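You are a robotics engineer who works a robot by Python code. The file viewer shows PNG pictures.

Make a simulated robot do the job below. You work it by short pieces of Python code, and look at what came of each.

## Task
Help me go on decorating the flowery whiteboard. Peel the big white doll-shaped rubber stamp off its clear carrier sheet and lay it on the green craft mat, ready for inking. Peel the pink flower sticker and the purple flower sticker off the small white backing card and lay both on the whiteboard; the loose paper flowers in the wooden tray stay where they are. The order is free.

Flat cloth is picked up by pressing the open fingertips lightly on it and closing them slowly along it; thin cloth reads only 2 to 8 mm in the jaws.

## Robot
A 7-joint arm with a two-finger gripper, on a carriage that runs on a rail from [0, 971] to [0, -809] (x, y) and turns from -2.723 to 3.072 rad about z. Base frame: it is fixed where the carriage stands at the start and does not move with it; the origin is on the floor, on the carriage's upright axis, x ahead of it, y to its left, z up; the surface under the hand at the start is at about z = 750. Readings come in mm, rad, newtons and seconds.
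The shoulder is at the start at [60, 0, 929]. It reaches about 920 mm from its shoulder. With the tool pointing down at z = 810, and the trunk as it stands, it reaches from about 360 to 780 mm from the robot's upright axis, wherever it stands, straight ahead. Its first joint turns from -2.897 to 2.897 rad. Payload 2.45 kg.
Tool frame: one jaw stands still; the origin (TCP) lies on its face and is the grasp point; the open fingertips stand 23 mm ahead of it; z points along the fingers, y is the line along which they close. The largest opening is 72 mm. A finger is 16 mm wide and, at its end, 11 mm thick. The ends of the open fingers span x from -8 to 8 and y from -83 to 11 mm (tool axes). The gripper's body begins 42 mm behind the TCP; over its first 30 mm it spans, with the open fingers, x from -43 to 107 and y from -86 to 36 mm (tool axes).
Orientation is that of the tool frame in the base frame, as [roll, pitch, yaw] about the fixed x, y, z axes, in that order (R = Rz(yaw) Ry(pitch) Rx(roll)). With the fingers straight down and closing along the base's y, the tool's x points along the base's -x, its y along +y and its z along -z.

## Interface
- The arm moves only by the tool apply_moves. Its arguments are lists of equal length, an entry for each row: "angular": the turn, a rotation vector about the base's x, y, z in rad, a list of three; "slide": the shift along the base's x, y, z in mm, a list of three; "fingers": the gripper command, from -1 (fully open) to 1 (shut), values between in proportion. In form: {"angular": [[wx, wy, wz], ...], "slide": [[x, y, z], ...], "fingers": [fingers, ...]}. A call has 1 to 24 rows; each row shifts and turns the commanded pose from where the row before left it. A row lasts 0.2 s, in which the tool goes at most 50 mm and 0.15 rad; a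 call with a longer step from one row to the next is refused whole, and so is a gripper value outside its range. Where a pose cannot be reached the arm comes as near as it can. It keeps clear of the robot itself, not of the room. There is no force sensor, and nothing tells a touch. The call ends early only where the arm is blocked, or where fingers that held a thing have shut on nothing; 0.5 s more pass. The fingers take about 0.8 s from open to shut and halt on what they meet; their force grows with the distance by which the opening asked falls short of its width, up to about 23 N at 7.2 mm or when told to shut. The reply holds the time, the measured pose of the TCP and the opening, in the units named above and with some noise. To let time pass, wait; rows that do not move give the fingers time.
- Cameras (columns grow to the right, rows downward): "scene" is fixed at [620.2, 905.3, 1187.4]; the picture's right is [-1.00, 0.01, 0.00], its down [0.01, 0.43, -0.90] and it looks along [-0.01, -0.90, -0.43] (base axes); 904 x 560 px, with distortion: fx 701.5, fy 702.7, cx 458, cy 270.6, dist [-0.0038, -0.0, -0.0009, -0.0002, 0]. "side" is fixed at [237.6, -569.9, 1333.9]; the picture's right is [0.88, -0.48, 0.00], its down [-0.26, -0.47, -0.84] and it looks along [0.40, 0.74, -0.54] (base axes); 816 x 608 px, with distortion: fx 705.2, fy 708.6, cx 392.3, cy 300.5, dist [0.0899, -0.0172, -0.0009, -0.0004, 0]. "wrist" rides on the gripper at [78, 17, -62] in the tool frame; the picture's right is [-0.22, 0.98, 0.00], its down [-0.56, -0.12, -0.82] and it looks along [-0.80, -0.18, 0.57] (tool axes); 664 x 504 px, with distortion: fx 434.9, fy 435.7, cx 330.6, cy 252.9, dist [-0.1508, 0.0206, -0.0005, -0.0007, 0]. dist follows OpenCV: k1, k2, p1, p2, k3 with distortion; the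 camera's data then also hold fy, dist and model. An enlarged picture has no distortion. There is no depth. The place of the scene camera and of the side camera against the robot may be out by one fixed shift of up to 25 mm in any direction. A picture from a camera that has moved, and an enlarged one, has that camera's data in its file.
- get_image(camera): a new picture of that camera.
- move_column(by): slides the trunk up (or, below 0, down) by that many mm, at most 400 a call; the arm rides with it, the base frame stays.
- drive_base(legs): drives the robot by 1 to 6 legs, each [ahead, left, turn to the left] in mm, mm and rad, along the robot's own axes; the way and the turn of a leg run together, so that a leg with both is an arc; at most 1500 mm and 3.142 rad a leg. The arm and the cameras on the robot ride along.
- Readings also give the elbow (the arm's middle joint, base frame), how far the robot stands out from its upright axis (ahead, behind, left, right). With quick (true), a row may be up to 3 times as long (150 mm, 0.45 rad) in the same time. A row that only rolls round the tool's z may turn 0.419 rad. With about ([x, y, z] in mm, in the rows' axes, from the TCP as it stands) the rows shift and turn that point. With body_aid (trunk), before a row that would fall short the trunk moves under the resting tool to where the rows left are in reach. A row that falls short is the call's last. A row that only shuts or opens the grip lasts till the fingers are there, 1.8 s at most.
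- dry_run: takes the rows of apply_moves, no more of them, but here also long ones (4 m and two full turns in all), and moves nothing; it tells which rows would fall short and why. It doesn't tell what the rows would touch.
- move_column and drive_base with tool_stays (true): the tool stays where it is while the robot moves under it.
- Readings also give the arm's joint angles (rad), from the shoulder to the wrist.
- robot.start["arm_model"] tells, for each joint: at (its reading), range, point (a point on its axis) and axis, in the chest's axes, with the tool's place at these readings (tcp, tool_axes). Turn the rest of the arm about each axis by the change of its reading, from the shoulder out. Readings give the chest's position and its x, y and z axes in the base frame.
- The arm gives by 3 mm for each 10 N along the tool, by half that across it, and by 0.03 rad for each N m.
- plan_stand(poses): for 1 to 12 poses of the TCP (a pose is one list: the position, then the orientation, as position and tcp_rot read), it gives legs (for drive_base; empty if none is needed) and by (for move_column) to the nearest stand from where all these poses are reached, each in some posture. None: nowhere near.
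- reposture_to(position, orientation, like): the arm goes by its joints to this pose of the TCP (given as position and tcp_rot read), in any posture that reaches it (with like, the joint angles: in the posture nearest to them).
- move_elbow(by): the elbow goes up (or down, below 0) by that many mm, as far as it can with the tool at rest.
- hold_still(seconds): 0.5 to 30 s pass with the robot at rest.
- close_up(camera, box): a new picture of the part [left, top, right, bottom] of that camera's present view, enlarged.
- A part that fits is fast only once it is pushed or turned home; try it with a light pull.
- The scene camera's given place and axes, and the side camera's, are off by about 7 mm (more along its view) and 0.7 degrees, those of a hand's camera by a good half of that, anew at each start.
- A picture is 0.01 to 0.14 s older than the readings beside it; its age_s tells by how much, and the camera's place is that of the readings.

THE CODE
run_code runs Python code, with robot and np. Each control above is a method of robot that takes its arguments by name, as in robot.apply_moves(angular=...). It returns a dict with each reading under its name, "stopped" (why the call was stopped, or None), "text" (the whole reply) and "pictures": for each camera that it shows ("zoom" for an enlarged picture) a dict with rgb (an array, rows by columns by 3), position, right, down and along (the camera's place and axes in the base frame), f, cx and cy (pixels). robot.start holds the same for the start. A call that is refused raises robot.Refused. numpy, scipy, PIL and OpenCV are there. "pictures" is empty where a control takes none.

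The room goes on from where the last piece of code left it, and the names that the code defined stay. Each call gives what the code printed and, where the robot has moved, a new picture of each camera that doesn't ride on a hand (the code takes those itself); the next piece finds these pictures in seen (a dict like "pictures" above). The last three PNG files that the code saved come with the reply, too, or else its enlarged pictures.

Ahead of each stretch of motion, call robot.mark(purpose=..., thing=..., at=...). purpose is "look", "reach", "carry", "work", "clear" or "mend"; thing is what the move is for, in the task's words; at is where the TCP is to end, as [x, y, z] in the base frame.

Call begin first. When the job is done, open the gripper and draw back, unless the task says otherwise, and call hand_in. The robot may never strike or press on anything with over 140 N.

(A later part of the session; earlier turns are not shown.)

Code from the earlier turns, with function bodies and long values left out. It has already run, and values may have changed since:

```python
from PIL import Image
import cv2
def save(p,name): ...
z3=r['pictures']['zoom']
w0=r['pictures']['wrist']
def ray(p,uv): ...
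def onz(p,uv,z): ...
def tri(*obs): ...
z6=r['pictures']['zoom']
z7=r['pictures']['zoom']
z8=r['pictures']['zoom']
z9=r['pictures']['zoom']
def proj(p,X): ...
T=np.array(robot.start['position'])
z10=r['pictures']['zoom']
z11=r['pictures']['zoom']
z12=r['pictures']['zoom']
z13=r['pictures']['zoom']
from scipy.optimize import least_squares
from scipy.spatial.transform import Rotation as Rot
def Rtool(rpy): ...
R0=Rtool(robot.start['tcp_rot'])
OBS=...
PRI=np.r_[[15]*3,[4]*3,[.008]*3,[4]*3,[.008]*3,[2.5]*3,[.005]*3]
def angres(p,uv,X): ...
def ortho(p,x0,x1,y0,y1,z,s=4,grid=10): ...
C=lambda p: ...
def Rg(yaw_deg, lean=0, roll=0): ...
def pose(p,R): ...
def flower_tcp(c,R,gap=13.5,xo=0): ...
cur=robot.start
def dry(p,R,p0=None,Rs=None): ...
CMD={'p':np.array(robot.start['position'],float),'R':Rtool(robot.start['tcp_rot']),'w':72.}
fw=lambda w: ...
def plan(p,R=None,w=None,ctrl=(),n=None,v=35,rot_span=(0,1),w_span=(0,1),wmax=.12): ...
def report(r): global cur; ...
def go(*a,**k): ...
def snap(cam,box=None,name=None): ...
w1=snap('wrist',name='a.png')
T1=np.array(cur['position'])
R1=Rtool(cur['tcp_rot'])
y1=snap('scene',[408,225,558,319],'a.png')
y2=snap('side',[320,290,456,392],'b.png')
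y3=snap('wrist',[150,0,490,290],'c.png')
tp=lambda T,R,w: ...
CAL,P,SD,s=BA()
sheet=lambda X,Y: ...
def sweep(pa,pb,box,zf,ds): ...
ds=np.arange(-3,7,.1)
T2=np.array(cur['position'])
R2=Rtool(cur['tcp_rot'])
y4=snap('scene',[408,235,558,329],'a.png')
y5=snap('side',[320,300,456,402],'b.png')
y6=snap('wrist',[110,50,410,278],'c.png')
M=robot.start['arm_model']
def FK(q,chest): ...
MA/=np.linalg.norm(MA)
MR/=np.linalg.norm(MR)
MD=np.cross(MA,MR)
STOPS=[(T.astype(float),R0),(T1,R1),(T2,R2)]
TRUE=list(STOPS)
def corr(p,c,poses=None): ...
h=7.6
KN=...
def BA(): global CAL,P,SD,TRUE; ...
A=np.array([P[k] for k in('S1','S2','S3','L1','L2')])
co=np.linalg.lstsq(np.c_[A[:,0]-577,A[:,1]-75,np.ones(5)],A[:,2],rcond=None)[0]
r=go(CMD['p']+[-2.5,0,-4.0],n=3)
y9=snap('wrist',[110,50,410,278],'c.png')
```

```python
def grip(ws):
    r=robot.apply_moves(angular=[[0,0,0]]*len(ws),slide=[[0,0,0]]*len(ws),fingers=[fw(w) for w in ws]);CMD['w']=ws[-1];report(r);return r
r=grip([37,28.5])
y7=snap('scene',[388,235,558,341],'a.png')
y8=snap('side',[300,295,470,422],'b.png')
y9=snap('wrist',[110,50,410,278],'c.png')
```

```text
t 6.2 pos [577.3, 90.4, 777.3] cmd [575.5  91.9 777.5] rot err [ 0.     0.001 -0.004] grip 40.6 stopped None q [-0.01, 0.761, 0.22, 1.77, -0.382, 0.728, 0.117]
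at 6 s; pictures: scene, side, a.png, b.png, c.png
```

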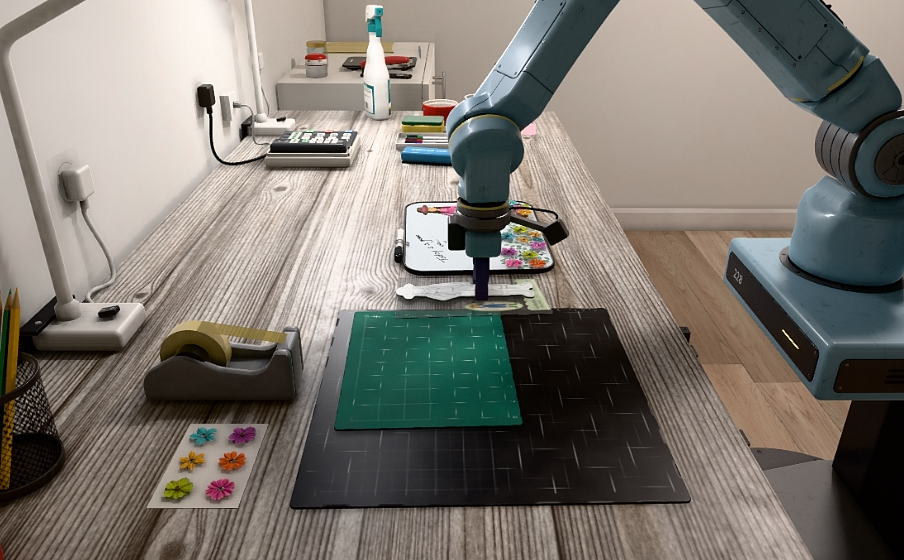

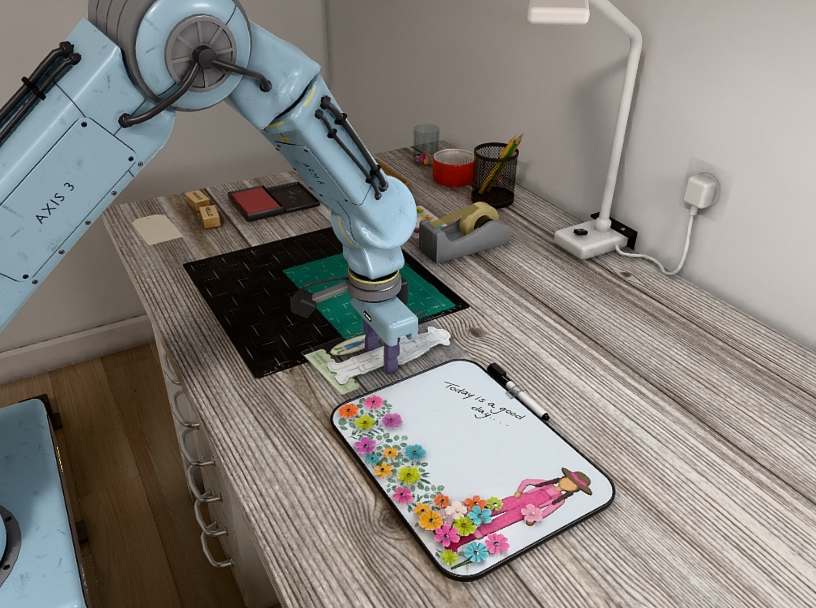

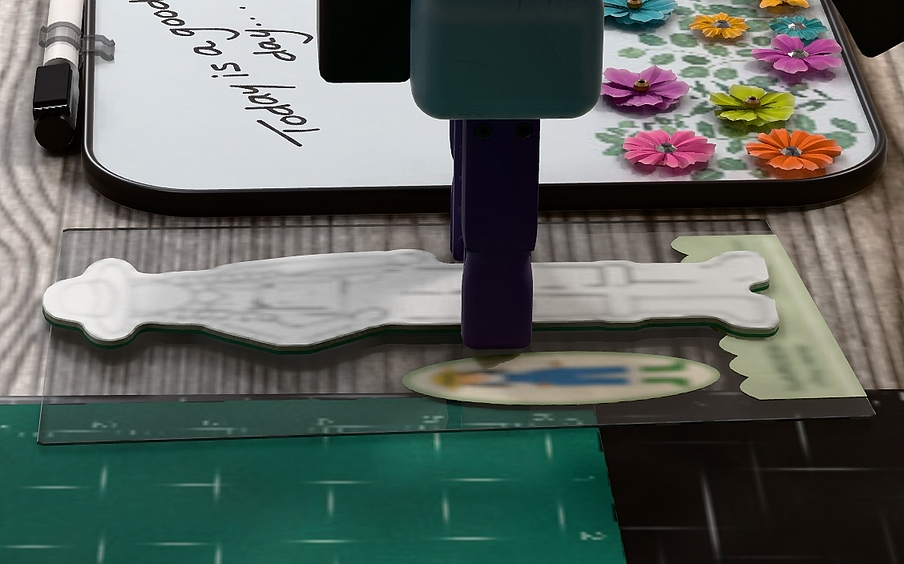

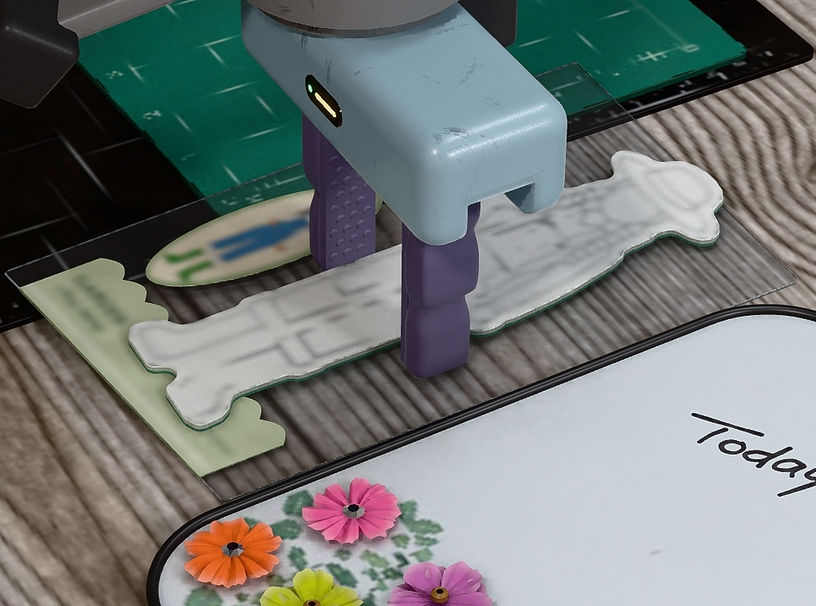

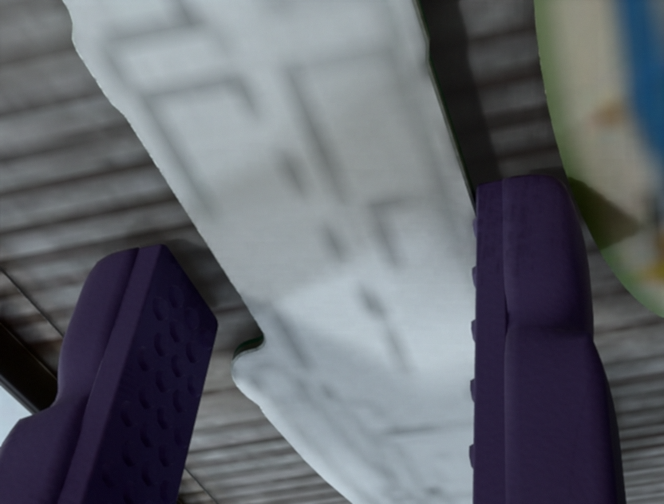

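```python
robot.mark(purpose='work',thing='white doll-shaped rubber stamp',at=[579,91,787])
Rp=Rot.from_euler('y',4,degrees=True).as_matrix()@CMD['R']
r=go(CMD['p']+[1.8,0,9.5],Rp,n=5)
y7=snap('scene',[388,235,558,341],'a.png')
y8=snap('side',[300,295,470,422],'b.png')
y9=snap('wrist',[110,50,410,278],'c.png')
```

```text
t 7.6 pos [577.8, 91.0, 784.8] cmd [577.3  91.9 787. ] rot err [-0.001 -0.001  0.001] grip 40.6 stopped None q [0.002, 0.77, 0.236, 1.719, -0.394, 0.859, 0.051]
at 8 s; pictures: scene, side, a.png, b.png, c.png
```

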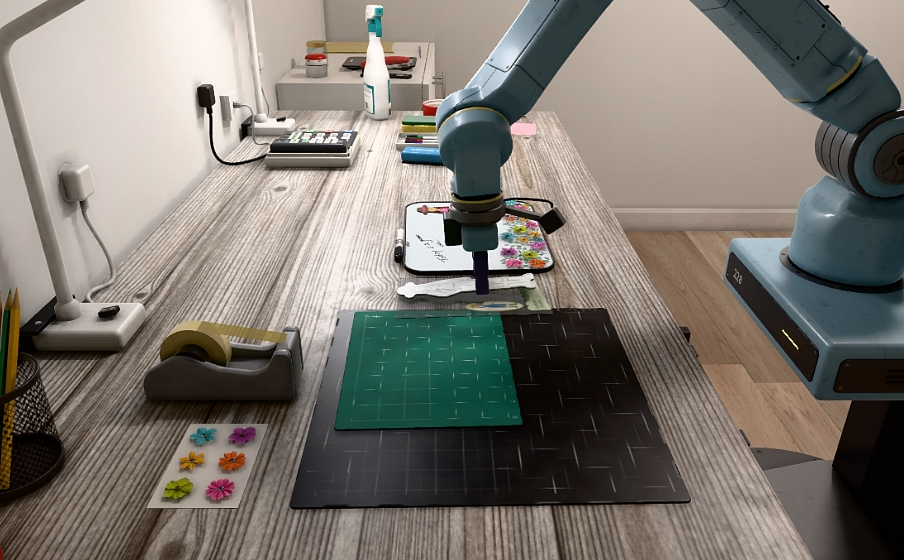

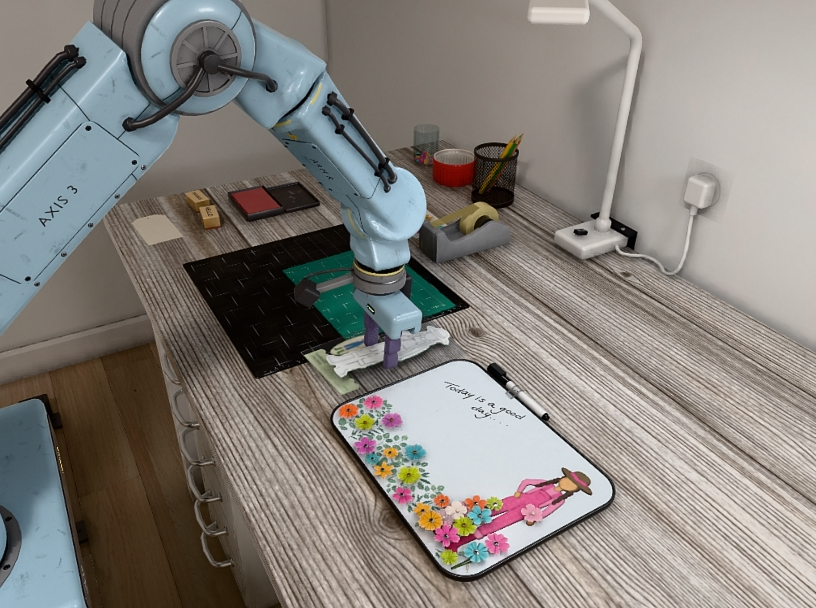

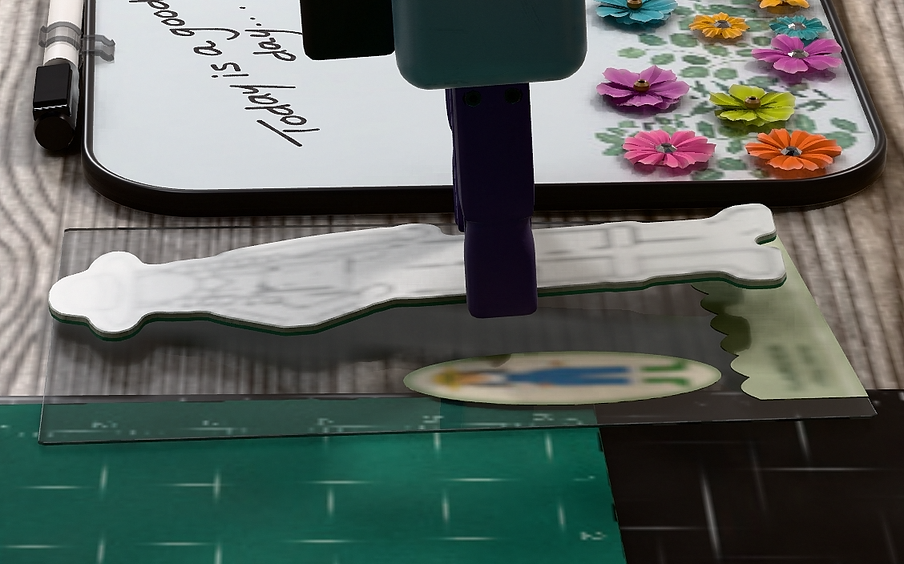

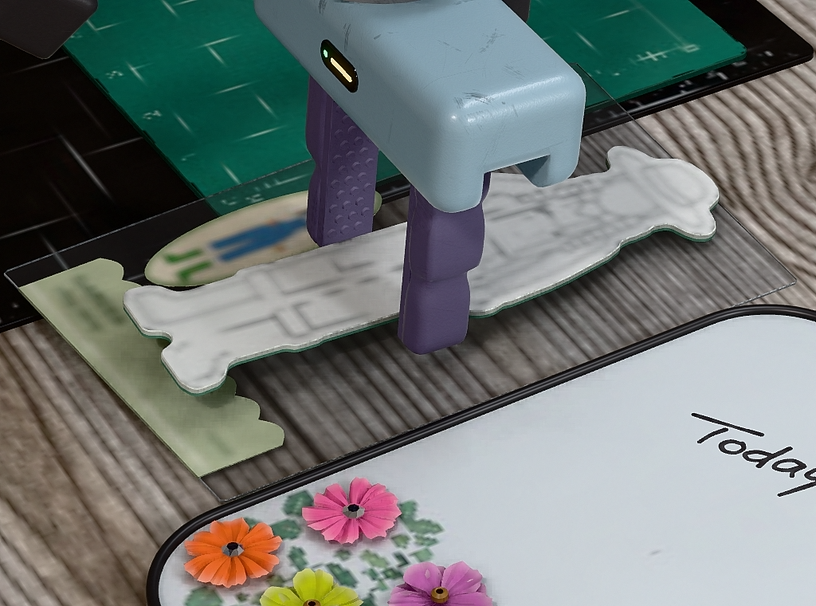

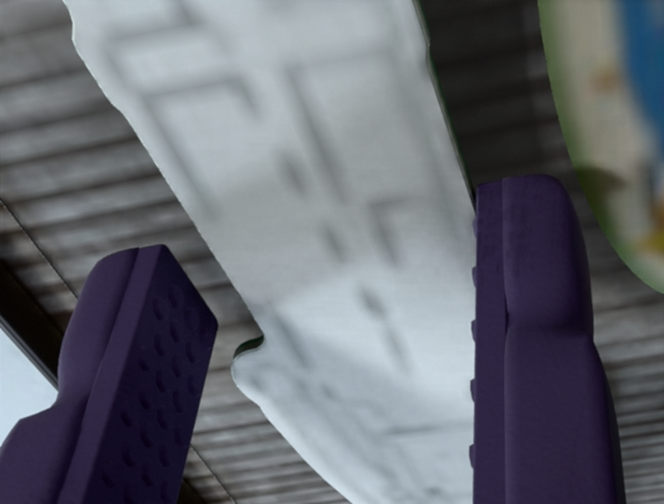

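```python
for a,b in (((518,322),(284,239)),((132,331),(533,168)),((174,90),(732,333))):
    print(tri((C(z11),a),(C(z10),b)))
print(onz(C(z11),(472,88),755.5),'sheet',tri((C(y7),(37,442)),(C(y8),(578,63))),tri((C(y7),(877,414)),(C(y8),(5,272))))
print('mat z',sweep(z11,z10,(570,720,180,340),lambda X,Y:755+0*X,np.arange(-3,3,.1)))
Rm=Rg(92)
rows,new=plan([627,238,786],Rm,ctrl=[[580,92,850],[627,238,850]],n=20,rot_span=(.08,.92))
print(np.abs(np.linalg.norm(rows['angular'],axis=1)).max(),robot.dry_run(**rows)['text'])
```

```text
(array([548.7, 352. , 754.4]), [0.4, 0.4])
(array([727.4, 358. , 755. ]), [0.4, 0.4])
(array([735.8, 129. , 754.1]), [0.4, 0.4])
[555.852 129.612 755.5  ] sheet (array([684.6, 149.2, 756.2]), [0.0, 0.0]) (array([491. , 136.3, 755.8]), [0.2, 0.2])
mat z (0.0, np.float64(0.82))
0.140817765004279 every row is in reach
at 8 s; pictures: scene, side
```

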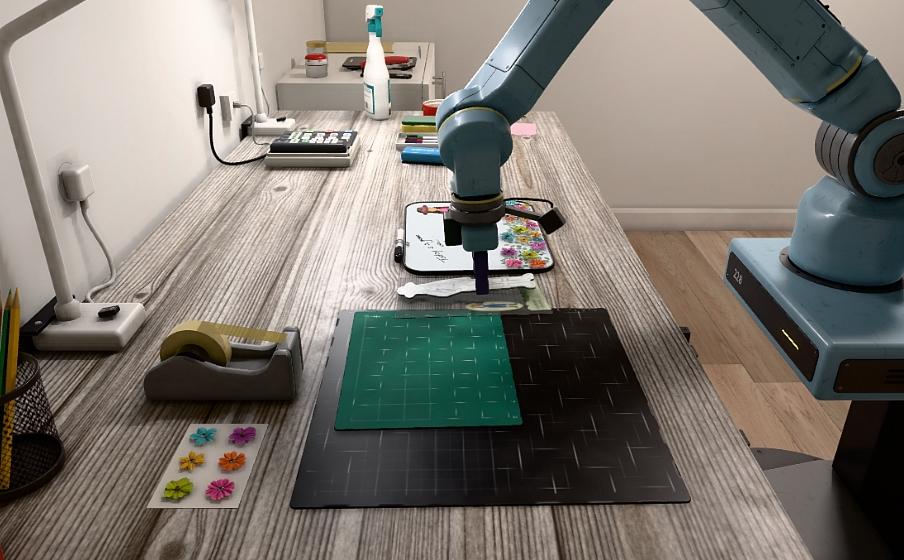

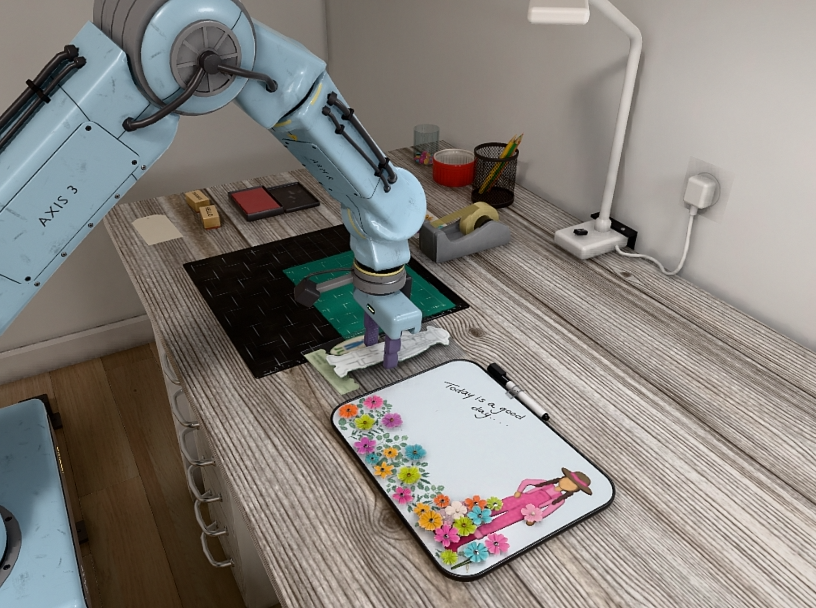

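```python
robot.mark(purpose='carry',thing='white doll-shaped rubber stamp',at=[626,233,779])
r=go([626,233,779.3],Rm,ctrl=[[580,92,850],[626,233,850]],n=21,rot_span=(.08,.88))
y7=snap('scene',[320,290,560,440],'a.png')
y8=snap('side',[275,225,475,375],'b.png')
y9=snap('wrist',None,'c.png')
print(FK(cur['joint angles'],cur['chest position']))
```

```text
t 12.0 pos [626.3, 232.5, 778.7] cmd [626.  233.  779.3] rot err [ 0.001  0.004 -0.006] grip 40.6 stopped None q [-0.098, 0.979, 0.527, 1.382, -0.84, 1.087, -1.134]
[626.469 232.958 778.246]
at 12 s; pictures: scene, side, a.png, b.png, c.png
```

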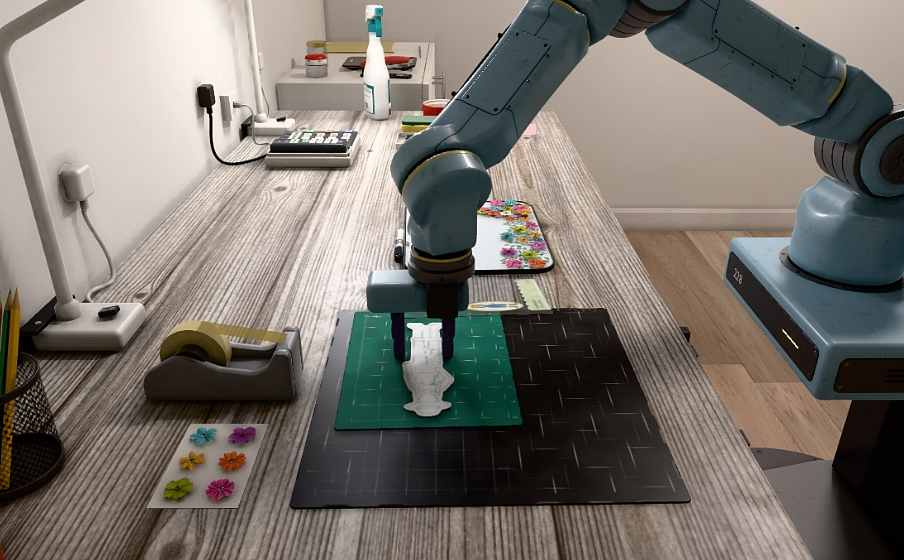

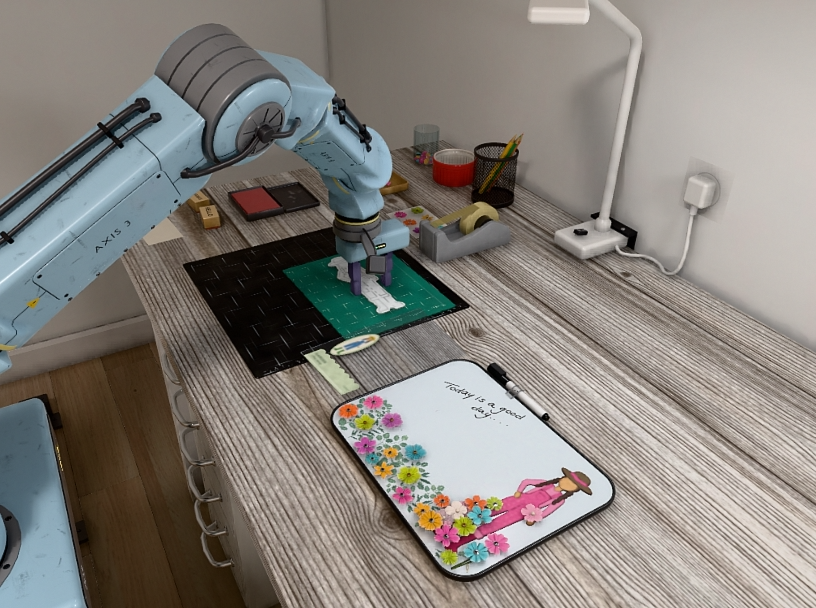

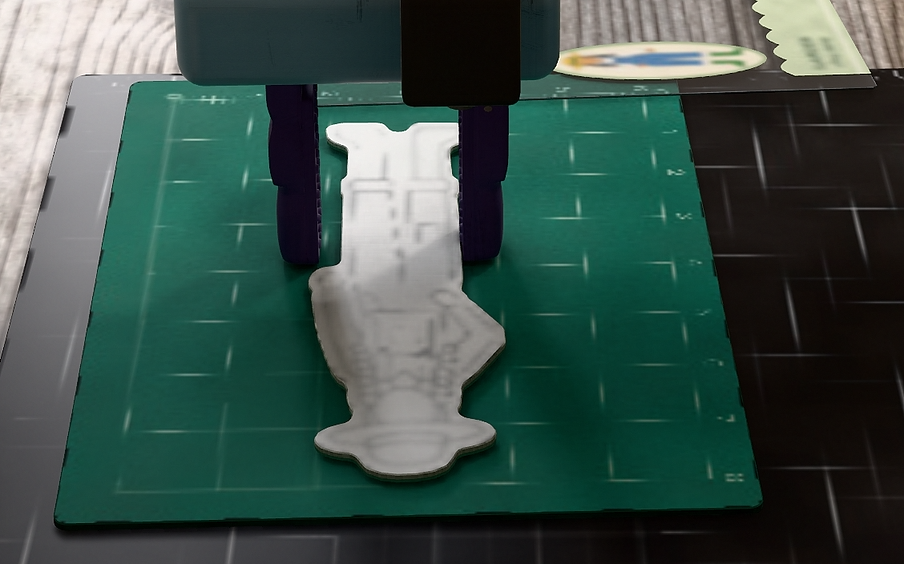

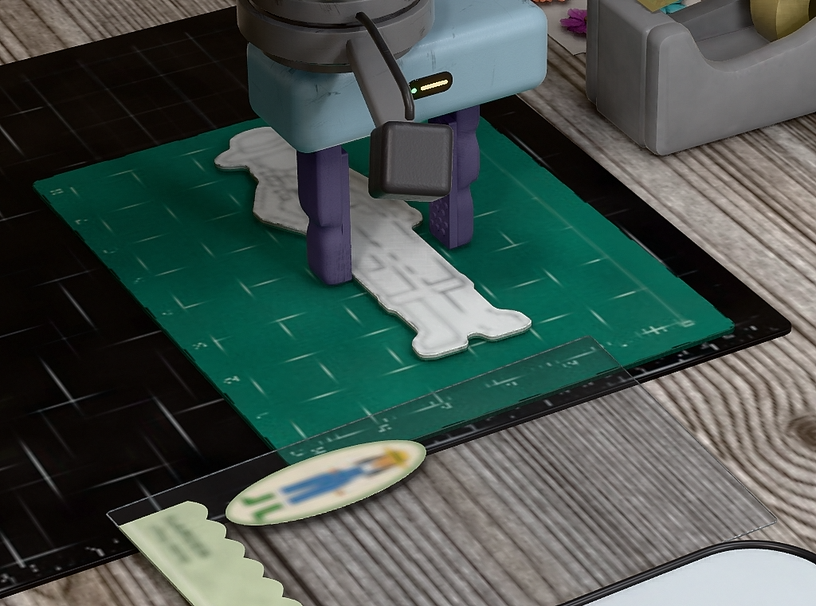

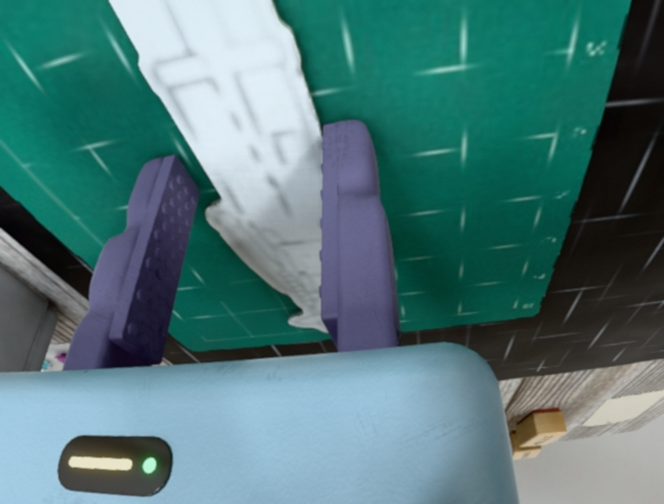

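```python
T3=np.array([626.4,232.7,778.4]);R3=Rtool(cur['tcp_rot'])
def boxpts(lo,hi,n=12):
    g=np.stack(np.meshgrid(*[np.linspace(a,b,n) for a,b in zip(lo,hi)],indexing='ij'),-1).reshape(-1,3)
    m=(np.isclose(g,lo)|np.isclose(g,hi)).sum(1);return g[m>=1],g[m>=2]
b1=boxpts([-23,-86,-72],[23,25,-42],24);b2=boxpts([-43,-16,-90],[-22,16,-48]);b3=boxpts([-14,-14,-26],[14,14,0])
camf=lambda g:g@np.array([MR,MD,MA])+[78,17,-62]
HAND=np.vstack([b1[0],b2[0],camf(b3[0])]);EDG=np.vstack([b1[1],b2[1],camf(b3[1])])
d1=boxpts([776,255,750],[795,308,811],20);d2=boxpts([776,255,750],[926,308,785],30);d3=boxpts([850,255,750],[926,308,802],20)
th=np.linspace(0,2*np.pi,80);roll=np.array([[878+33*np.cos(t),y,792+33*np.sin(t)] for t in th for y in(272,282,292)])
tape=np.array([[x,y,808+(x-782)*15/85] for x in np.linspace(782,867,30) for y in(272,282,292)])
DISP=np.vstack([d1[0],d2[0],d3[0],roll,tape]);DE=np.vstack([d1[1],d2[1],d3[1],roll,tape])
def overlay(p,sets,name):
    im=p['rgb'].copy()
    for X,col in sets:
        for u,v in proj(C(p),X):
            if abs(u)<5000 and abs(v)<5000: cv2.circle(im,(int(round(u)),int(round(v))),1,col,-1)
    Image.fromarray(im).save(name)
sets=[(EDG@R3.T+T3,(255,255,0)),(DE,(255,0,0))]
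overlay(snap('scene',[130,220,500,450]),sets,'a.png');overlay(snap('side',[310,170,530,335]),sets,'b.png')
from scipy.spatial import cKDTree
kd=cKDTree(DISP)
print(P['purple'],P['pink'],P['orange'],P['blue'],P['green'],P['C1'])
for nm in('purple','pink'):
  for yaw,sg in((45,-1),(135,1),(140,1)):
    for t in (6,8,10):
        R=Rg(yaw,sg*t);p=flower_tcp([*P[nm][:2],752],R)
        print(nm,yaw,t,'clear',kd.query(HAND@R.T+p)[0].min().round(1),'wrist',(p-181.6*R[:,2]).round(0))
```

```text
[811.79  365.431 755.867] [811.86  435.077 754.434] [811.735 400.207 754.506] [847.806 365.488 754.909] [847.819 435.221 755.575] [792.315 455.162 751.564]
purple 45 6 clear 1.5 wrist [787. 360. 955.]
purple 45 8 clear 1.0 wrist [782. 355. 955.]
purple 45 10 clear 0.8 wrist [777. 350. 953.]
purple 135 6 clear 13.6 wrist [787. 371. 955.]
purple 135 8 clear 17.1 wrist [782. 376. 955.]
purple 135 10 clear 20.4 wrist [777. 381. 953.]
purple 140 6 clear 13.3 wrist [787. 369. 955.]
purple 140 8 clear 16.7 wrist [781. 373. 955.]
purple 140 10 clear 19.9 wrist [776. 378. 953.]
pink 45 6 clear 56.7 wrist [787. 430. 955.]
pink 45 8 clear 55.3 wrist [782. 424. 955.]
pink 45 10 clear 53.9 wrist [777. 420. 953.]
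pink 135 6 clear 51.8 wrist [787. 441. 955.]
pink 135 8 clear 56.0 wrist [782. 446. 955.]
pink 135 10 clear 60.1 wrist [777. 451. 953.]
pink 140 6 clear 53.4 wrist [787. 438. 955.]
pink 140 8 clear 57.3 wrist [781. 443. 955.]
pink 140 10 clear 61.3 wrist [776. 448. 953.]
at 12 s; pictures: a.png, b.png
```

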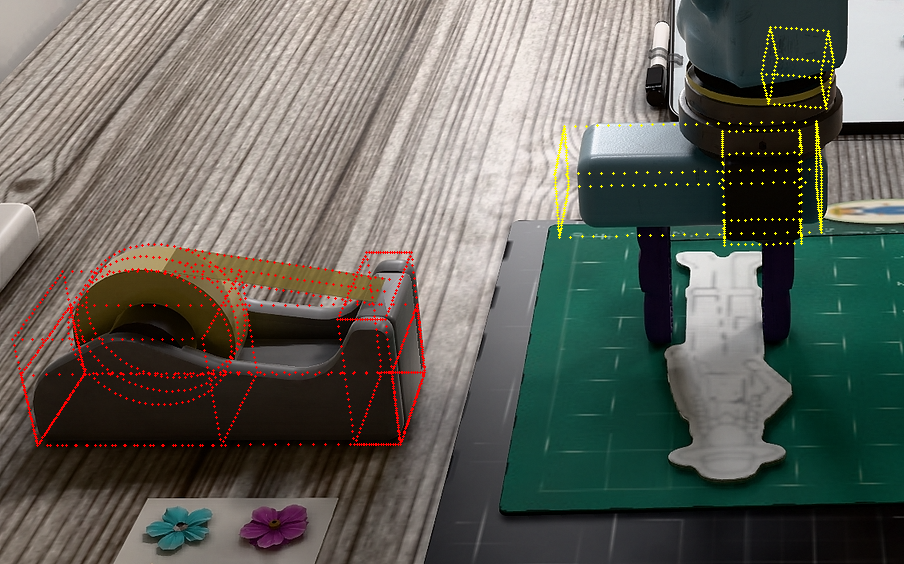

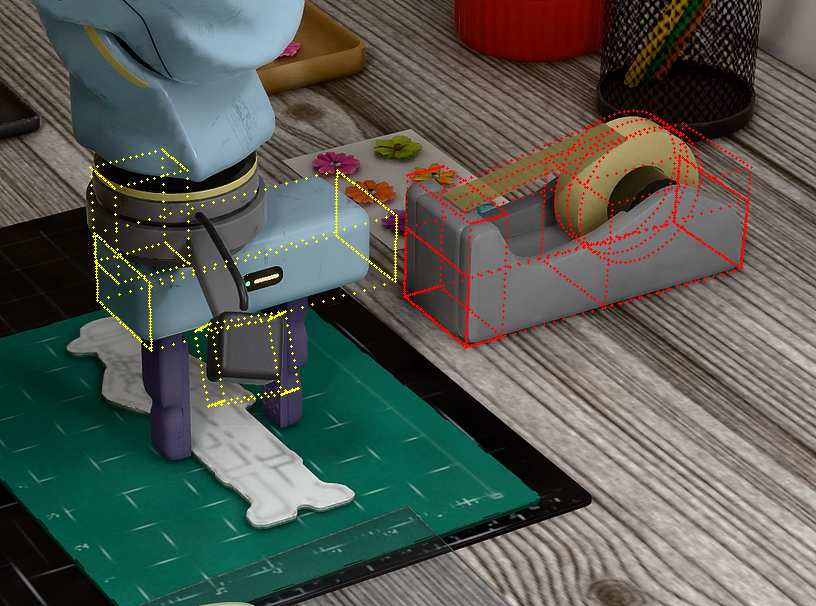

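```python
robot.mark(purpose='clear',thing='white doll-shaped rubber stamp',at=[645,270,850])
def release_and_go(w,p,R,ctrl,back=1.5,w_end=None,**k):
    d=CMD['R'][:,1]*back; d[2]=0
    pre=dict(angular=[[0,0,0]]*2,slide=[[0,0,0],(d+[0,0,1]).tolist()],fingers=[fw(w)]*2)
    old=dict(CMD);CMD['p']=CMD['p']+d+[0,0,1];CMD['w']=w
    rows,new=plan(p,R,w=w_end,ctrl=ctrl,**k)
    rows={k_:pre[k_]+rows[k_] for k_ in rows}
    t=robot.dry_run(**rows)['text']
    if 'every row is in reach' not in t:
        CMD.update(old);print(t);return
    r=robot.apply_moves(**rows);CMD.update(new);report(r);return r
r=release_and_go(48,[645,270,850],Rg(100,1.5),[[624.5,233,835]],n=7,rot_span=(.3,1))
y7=snap('scene',[320,290,560,440],'a.png')
```

```text
t 14.4 pos [645.1, 269.7, 848.6] cmd [645. 270. 850.] rot err [ 0.002  0.006 -0.004] grip 48.4 stopped None q [-0.183, 0.962, 0.534, 1.157, -0.883, 1.37, -1.4]
at 14 s; pictures: scene, side, a.png
```

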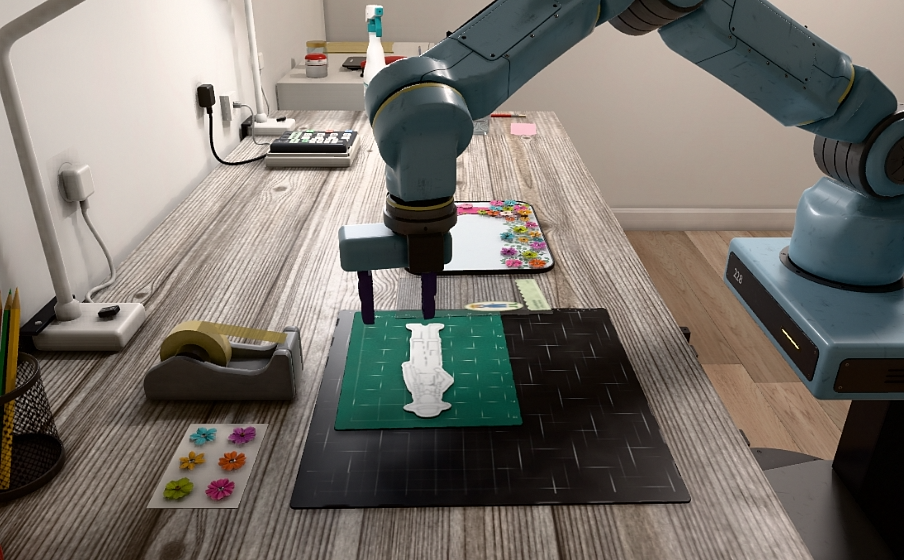

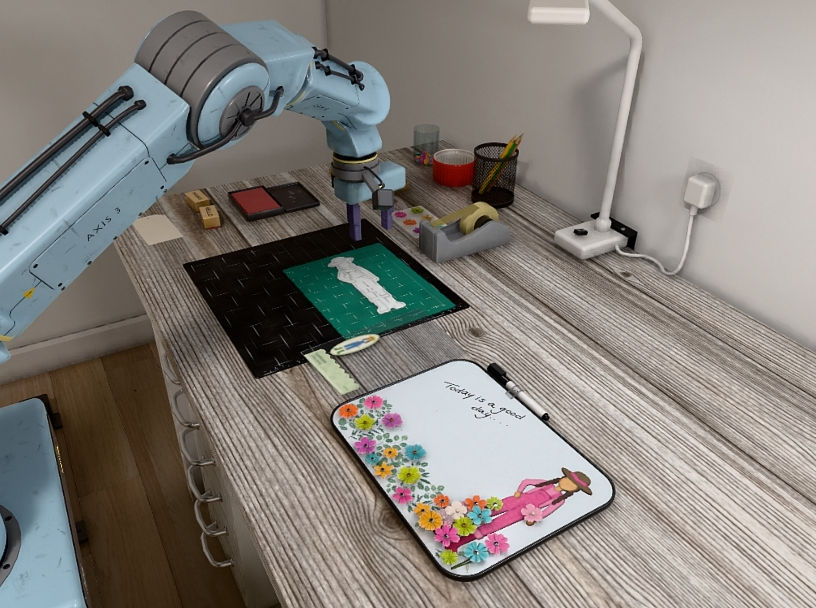

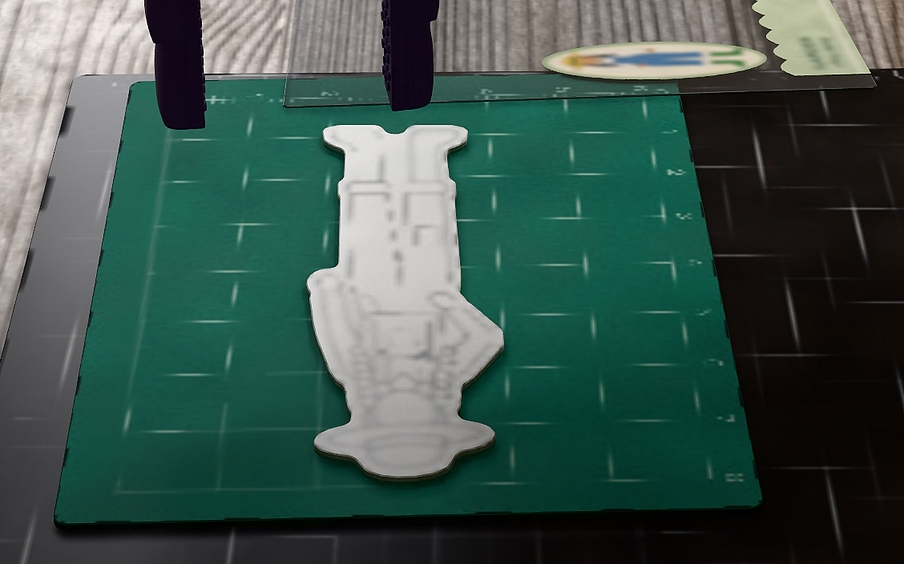

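```python
Rf=Rg(135,8.5)
pk=flower_tcp([*P['pink'][:2],752],Rf,gap=14.5)
robot.mark(purpose='reach',thing='pink flower sticker',at=pk.round(0).tolist())
r=robot.drive_base(legs=[[0,410,0]],tool_stays=True);report(r);print(r['text'])
print(FK(cur['joint angles'],cur['chest position']))
```

```text
t 23.3 pos [643.8, 265.6, 849.3] cmd [645. 270. 850.] rot err [ 0.002  0.003 -0.016] grip 48.4 stopped None q [0.541, 0.853, 0.553, 1.401, -0.843, 1.204, -1.953]
clock: 23.3
position: [643.8, 265.6, 849.3]
tcp_rot: [3.139, -0.024, -1.412]
grip_width: 48.4
joint angles: [0.541, 0.853, 0.553, 1.401, -0.843, 1.204, -1.953]
elbow: [347.4, 260.1, 1171.4]
trunk travel left (down, up): [-411.0, 179.0]
robot x, y, heading: [0.8, 419.8, -0.017]
stands out: [726.0, 228.0, 765.0, 1439.0]
chest position: [-0.0, 418.1, 928.3]
chest axes: [[0.9998, -0.0176, 0.0], [0.0176, 0.9998, 0.0001], [0.0, -0.0001, 1.0]]
[645.602 276.993 849.394]
at 23 s; pictures: scene, side
```

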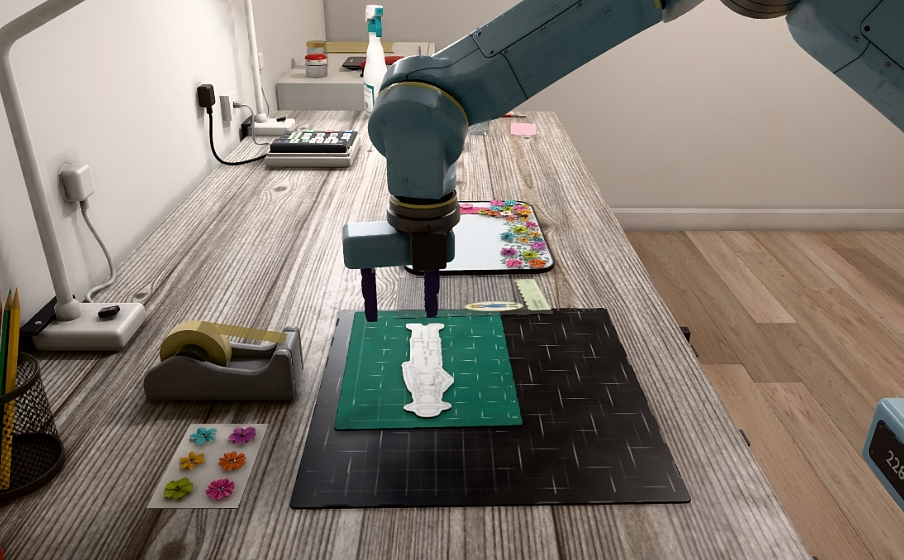

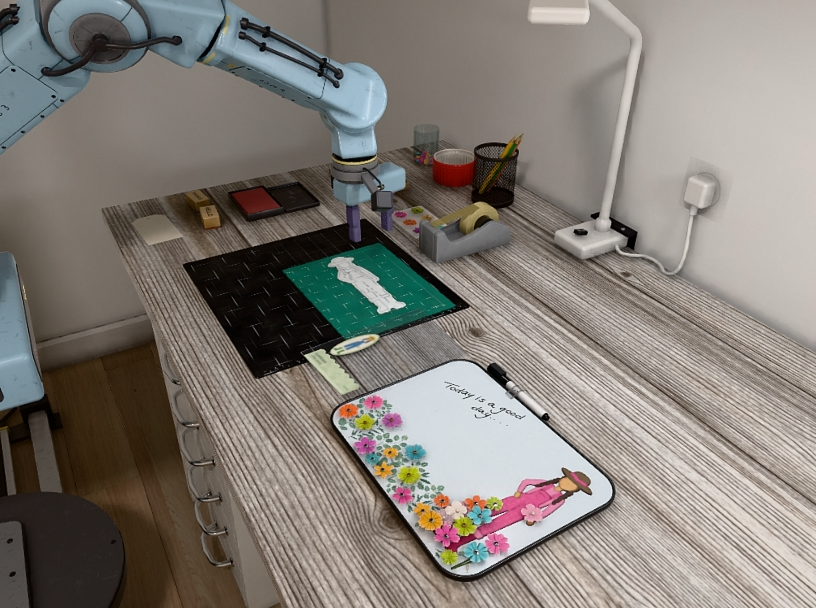

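```python
def FKc(r):
    return Rot.from_euler('z',-0.0176).as_matrix()@FK(r['joint angles'],np.zeros(3))+r['chest position']
print(FKc(cur))
CMD['p']=np.array([644.5,265.6,849.4]);CMD['R']=Rtool(cur['tcp_rot'])
def clearance(rows):
    p=CMD['p'].copy();R=CMD['R'].copy();out=[]
    for a,s_,f in zip(rows['angular'],rows['slide'],rows['fingers']):
        p=p+s_;R=Rot.from_rotvec(a).as_matrix()@R;w=max((1-f)*36,26)
        H=np.vstack([HAND,boxpts([-9,-w-12,-42],[9,12,23])[0]])
        out.append(round(float(kd.query(H@R.T+p)[0].min())))
    return out
a=dict(p=pk+[0,0,18],R=Rf,w=31,ctrl=[[770,420,860]],v=40,rot_span=(0,.9))
rows,new=plan(**a);cl=clearance(rows);t=robot.dry_run(**rows)['text'];print(cl,t)
if min(cl)>20 and 'every row' in t:
    r=go(**a);print(FKc(r))
    u1=snap('scene',[130,390,300,520],'a.png');u2=snap('side',[345,165,481,267],'b.png');u3=snap('wrist',None,'c.png')
```

```text
[643.018 265.653 849.394]
[69, 59, 45, 45, 60, 69, 81, 77, 73, 69] every row is in reach
t 25.6 pos [796.6, 426.4, 792.3] cmd [799.2 427.2 792.7] rot err [0.001 0.003 0.002] grip 31.1 stopped None q [0.07, 1.278, 0.501, 0.593, -1.054, 1.496, -2.567]
[797.581 425.784 791.983]
at 26 s; pictures: scene, side, a.png, b.png, c.png
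```

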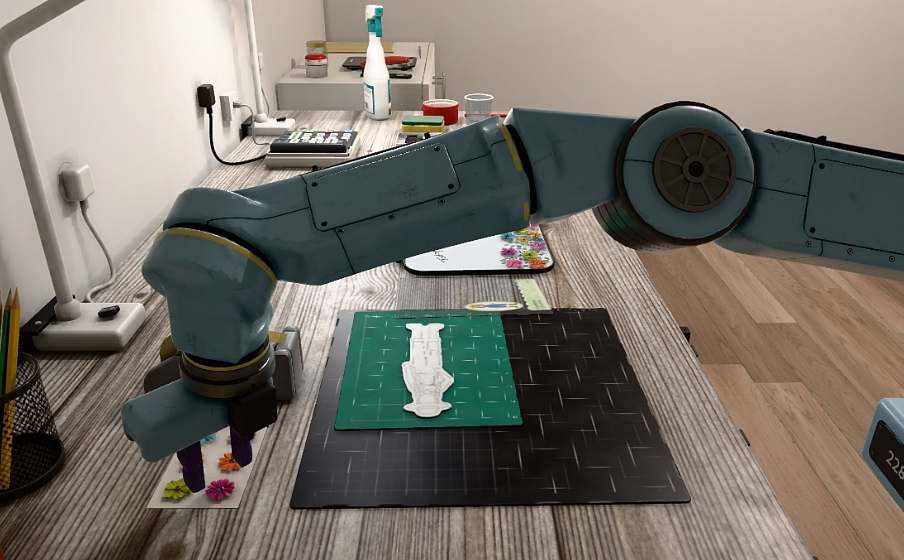

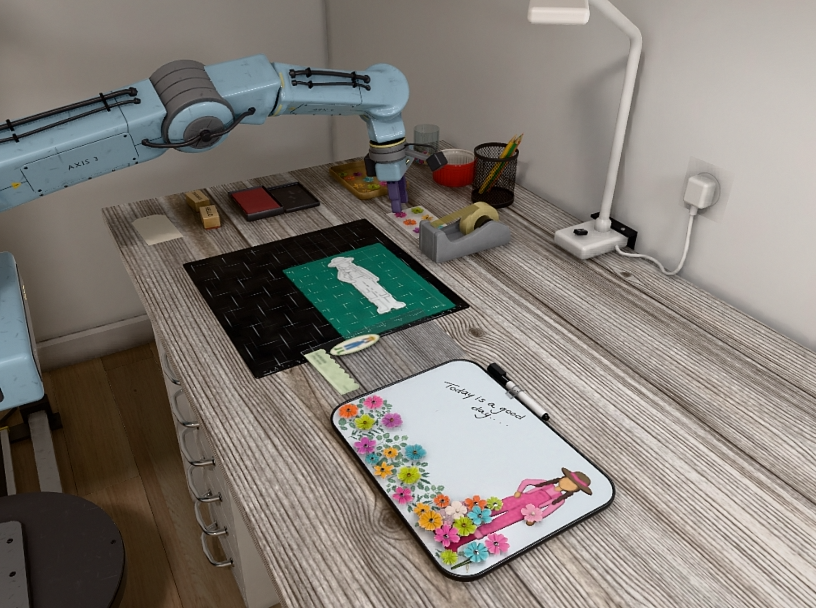

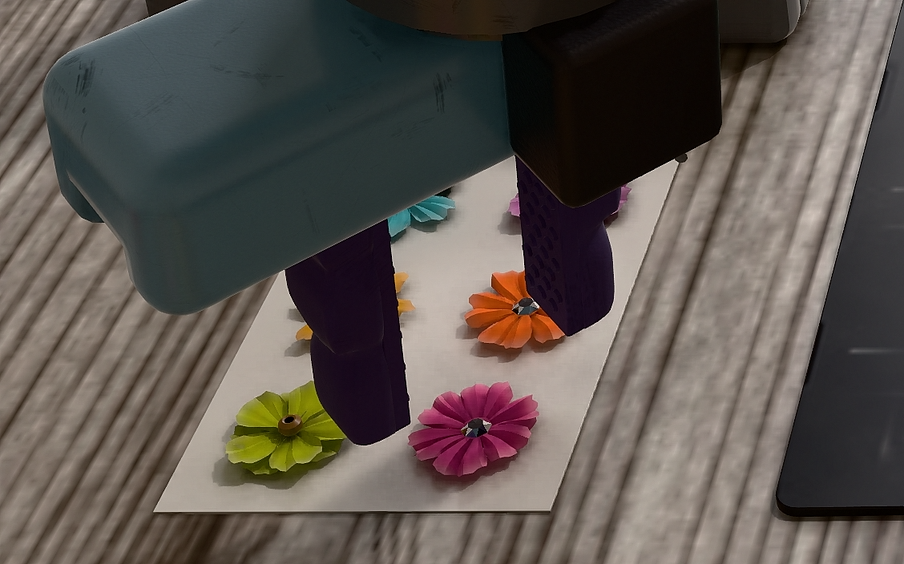

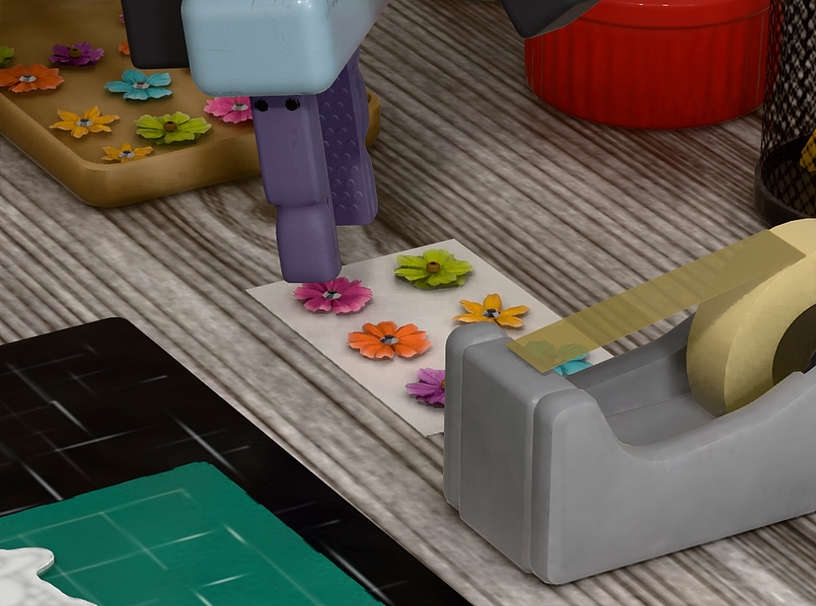

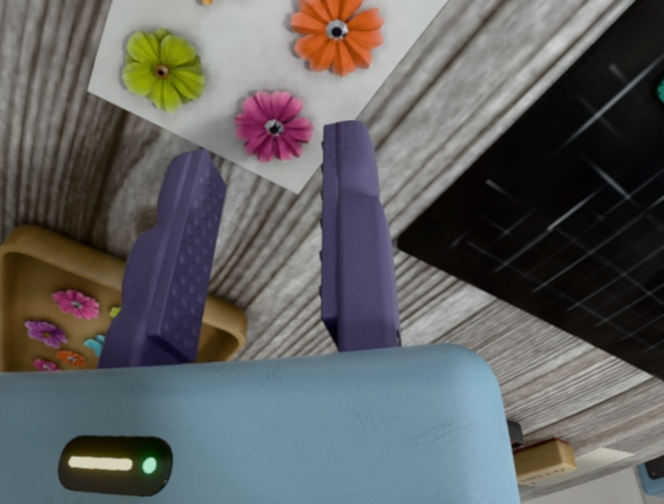

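```python
STOPS.append(((np.array(cur['position'])+FKc(cur))/2,Rtool(cur['tcp_rot'])));TRUE.append(STOPS[-1]);k=len(STOPS)-1
u3['k']=k
u4=snap('wrist',[75,0,405,250],'a.png');u4['k']=k
print(proj(C(u4),[P[n] for n in('C1','C2','pink','orange','green')]))
tph=lambda T,R,w:[T+R@[x,y,23] for y in (0,-w) for x in (-h,h)]
for p in(u1,u2,u4): print(proj(C(p),tph(*STOPS[k],31.1)))
u5=snap('scene',[170,440,270,502]);Image.fromarray((255*(u5['rgb']/255.)**.5).astype(np.uint8)).save('b.png');print(proj(C(u5),tph(*STOPS[k],31.1)))
```

```text
[[462.587 404.638]
 [ 38.764 192.463]
 [417.079 282.293]
 [536.547  87.687]
 [192.179 163.151]]
[[565.786 346.535]
 [524.821 301.155]
 [417.823 427.886]
 [377.61  379.757]]
[[291.486 270.914]
 [339.6   270.267]
 [319.324 228.434]
 [366.608 227.646]]
[[527.768 357.739]
 [504.38  278.644]
 [338.224 389.381]
 [295.599 317.612]]
[[643.629 272.561]
 [558.278 178.01 ]
 [335.346 442.056]
 [251.561 341.778]]
at 26 s; pictures: a.png, b.png
```

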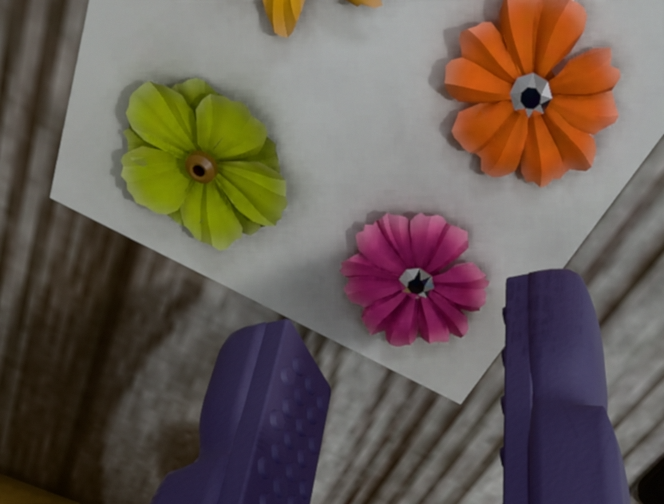

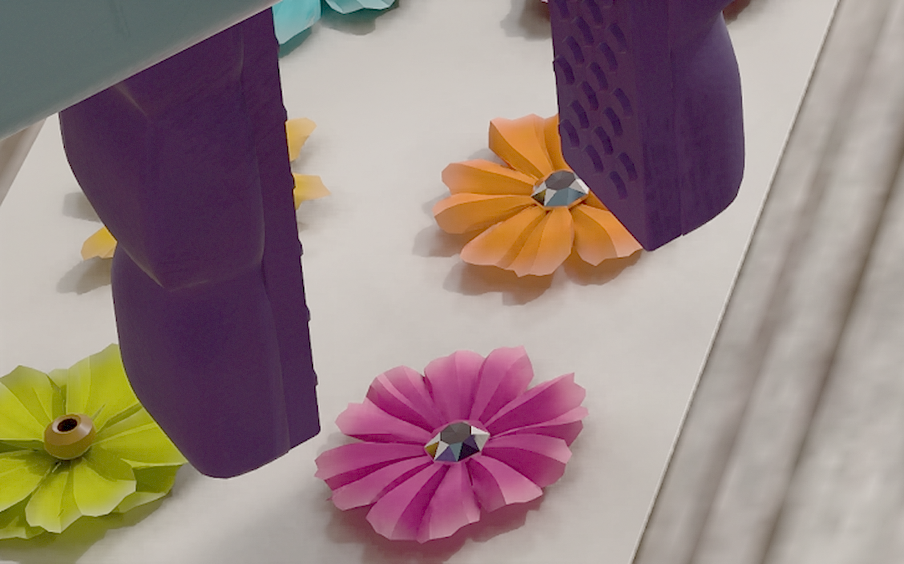

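```python
for n,uv in (('C1',(461,404)),('C2',(50,197)),('pink',(416,286)),('orange',(530,98)),('green',(199,171))): OBS[n].append((u4,uv))
OBS['pink'].append((u5,(456,431)));OBS['orange'].append((u5,(560,180)));OBS['green'].append((u5,(68,424)))
KN+=[(u5,(647,253),k,[-h,0,23],3),(u5,(563,160),k,[h,0,23],3),(u5,(321,432),k,[-h,-31.1,23],3),
 (u4,(332,389),k,[-h,-31.1,23],2),(u4,(288,318),k,[h,-31.1,23],2),(u4,(506,278),k,[h,0,23],2),(u2,(366,225),k,[h,-31.1,23],3)]
BA();print(CAL)
for n in ('C1','C2','C3','C4','pink','orange','green','purple','blue','S3','L'): print(n,P[n].round(1),SD[n].round(1),[angres(C(p),uv,P[n]).round(0).tolist() for p,uv in OBS[n]])
print([angres(C(p),uv,TRUE[k_][0]+TRUE[k_][1]@X).round(0).tolist() for p,uv,k_,X,s in KN[-7:]])
for a,b in zip(STOPS,TRUE): print(a[0],b[0],Rot.from_matrix(b[1]@a[1].T).as_rotvec())
print(np.array(tph(*TRUE[k],31.1)))
zc=P['C1'][2]
for box in ((800,808,428,442),(816,823,428,442),(805,818,424,431),(805,818,440,446)): print(sweep(u4,z3,box,lambda X,Y:zc+0*X,np.arange(0,7,.1)))
Image.fromarray(np.hstack([ortho(p,785,870,380,465,zc+3.2,s=8) for p in (u4,z3)])).save('a.png')
```

```text
cost 71.19688342661335 257
[ -1.941 -13.253  -9.161  -1.942  -0.721  -2.119   0.008   0.005   0.006
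   1.804  -0.22    1.468  -0.002   0.004  -0.002  -3.054   0.351  -3.029
  -0.002   0.004   0.002]
C1 [791.6 455.6 750.9] [0.6 0.6 0.6] [[-1.0, -1.0], [-0.0, 0.0], [-0.0, -1.0], [1.0, 1.0]]
C2 [865.8 455.7 750.9] [0.7 0.7 0.6] [[1.0, 0.0], [-0.0, -1.0], [-1.0, -1.0], [-2.0, 1.0]]
C3 [866.8 346.2 750.9] [0.7 0.7 0.6] [[0.0, 0.0], [-0.0, 0.0]]
C4 [791.8 346.2 750.9] [0.6 0.6 0.6] [[0.0, 0.0], [-0.0, 0.0], [0.0, 0.0]]
pink [810.9 435.7 754. ] [0.6 0.6 0.6] [[-0.0, -1.0], [-1.0, 1.0], [0.0, 1.0], [1.0, -0.0], [-0.0, 1.0]]
orange [810.9 401.2 754.2] [0.6 0.6 0.6] [[-1.0, -0.0], [-1.0, -1.0], [2.0, 1.0], [2.0, -1.0], [-0.0, 1.0]]
green [846.7 435.9 755.2] [0.6 0.6 0.7] [[1.0, -1.0], [0.0, -1.0], [1.0, 1.0], [-2.0, -1.0], [1.0, 1.0]]
purple [811.  366.1 755.3] [0.7 0.7 0.7] [[0.0, 0.0], [-0.0, 0.0]]
blue [846.8 366.2 754.3] [0.7 0.7 0.8] [[0.0, 0.0], [-0.0, 0.0]]
S3 [687.   28.7 750.7] [0.8 0.9 0.8] [[1.0, 1.0], [1.0, -0.0], [-1.0, 1.0]]
L [569.9  78.7 756.7] [0.5 0.5 0.5] [[-1.0, -1.0], [-3.0, 2.0], [-5.0, -3.0], [1.0, -1.0]]
[[-6.0, 4.0], [-7.0, 2.0], [10.0, -7.0], [5.0, 0.0], [7.0, -0.0], [-3.0, 1.0], [3.0, 0.0]]
[ 359.3  310.3 1014.2] [ 360.233  309.987 1013.123] [0.001 0.001 0.001]
[575.9  95.8 818.3] [576.464  96.069 819.218] [-0. -0. -0.]
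[581.2  91.2 781.1] [580.164  91.636 780.848] [0. 0. 0.]
[797.091 426.092 792.141] [796.634 425.729 792.572] [-0.    -0.    -0.001]
[[793.662 428.644 768.709]
 [804.309 418.025 770.927]
 [815.629 450.659 768.663]
 [826.276 440.04  770.881]]
(2.5, np.float64(0.66))
(3.3, np.float64(0.64))
(3.6, np.float64(0.76))
(2.5, np.float64(0.4))
at 26 s; pictures: a.png
```

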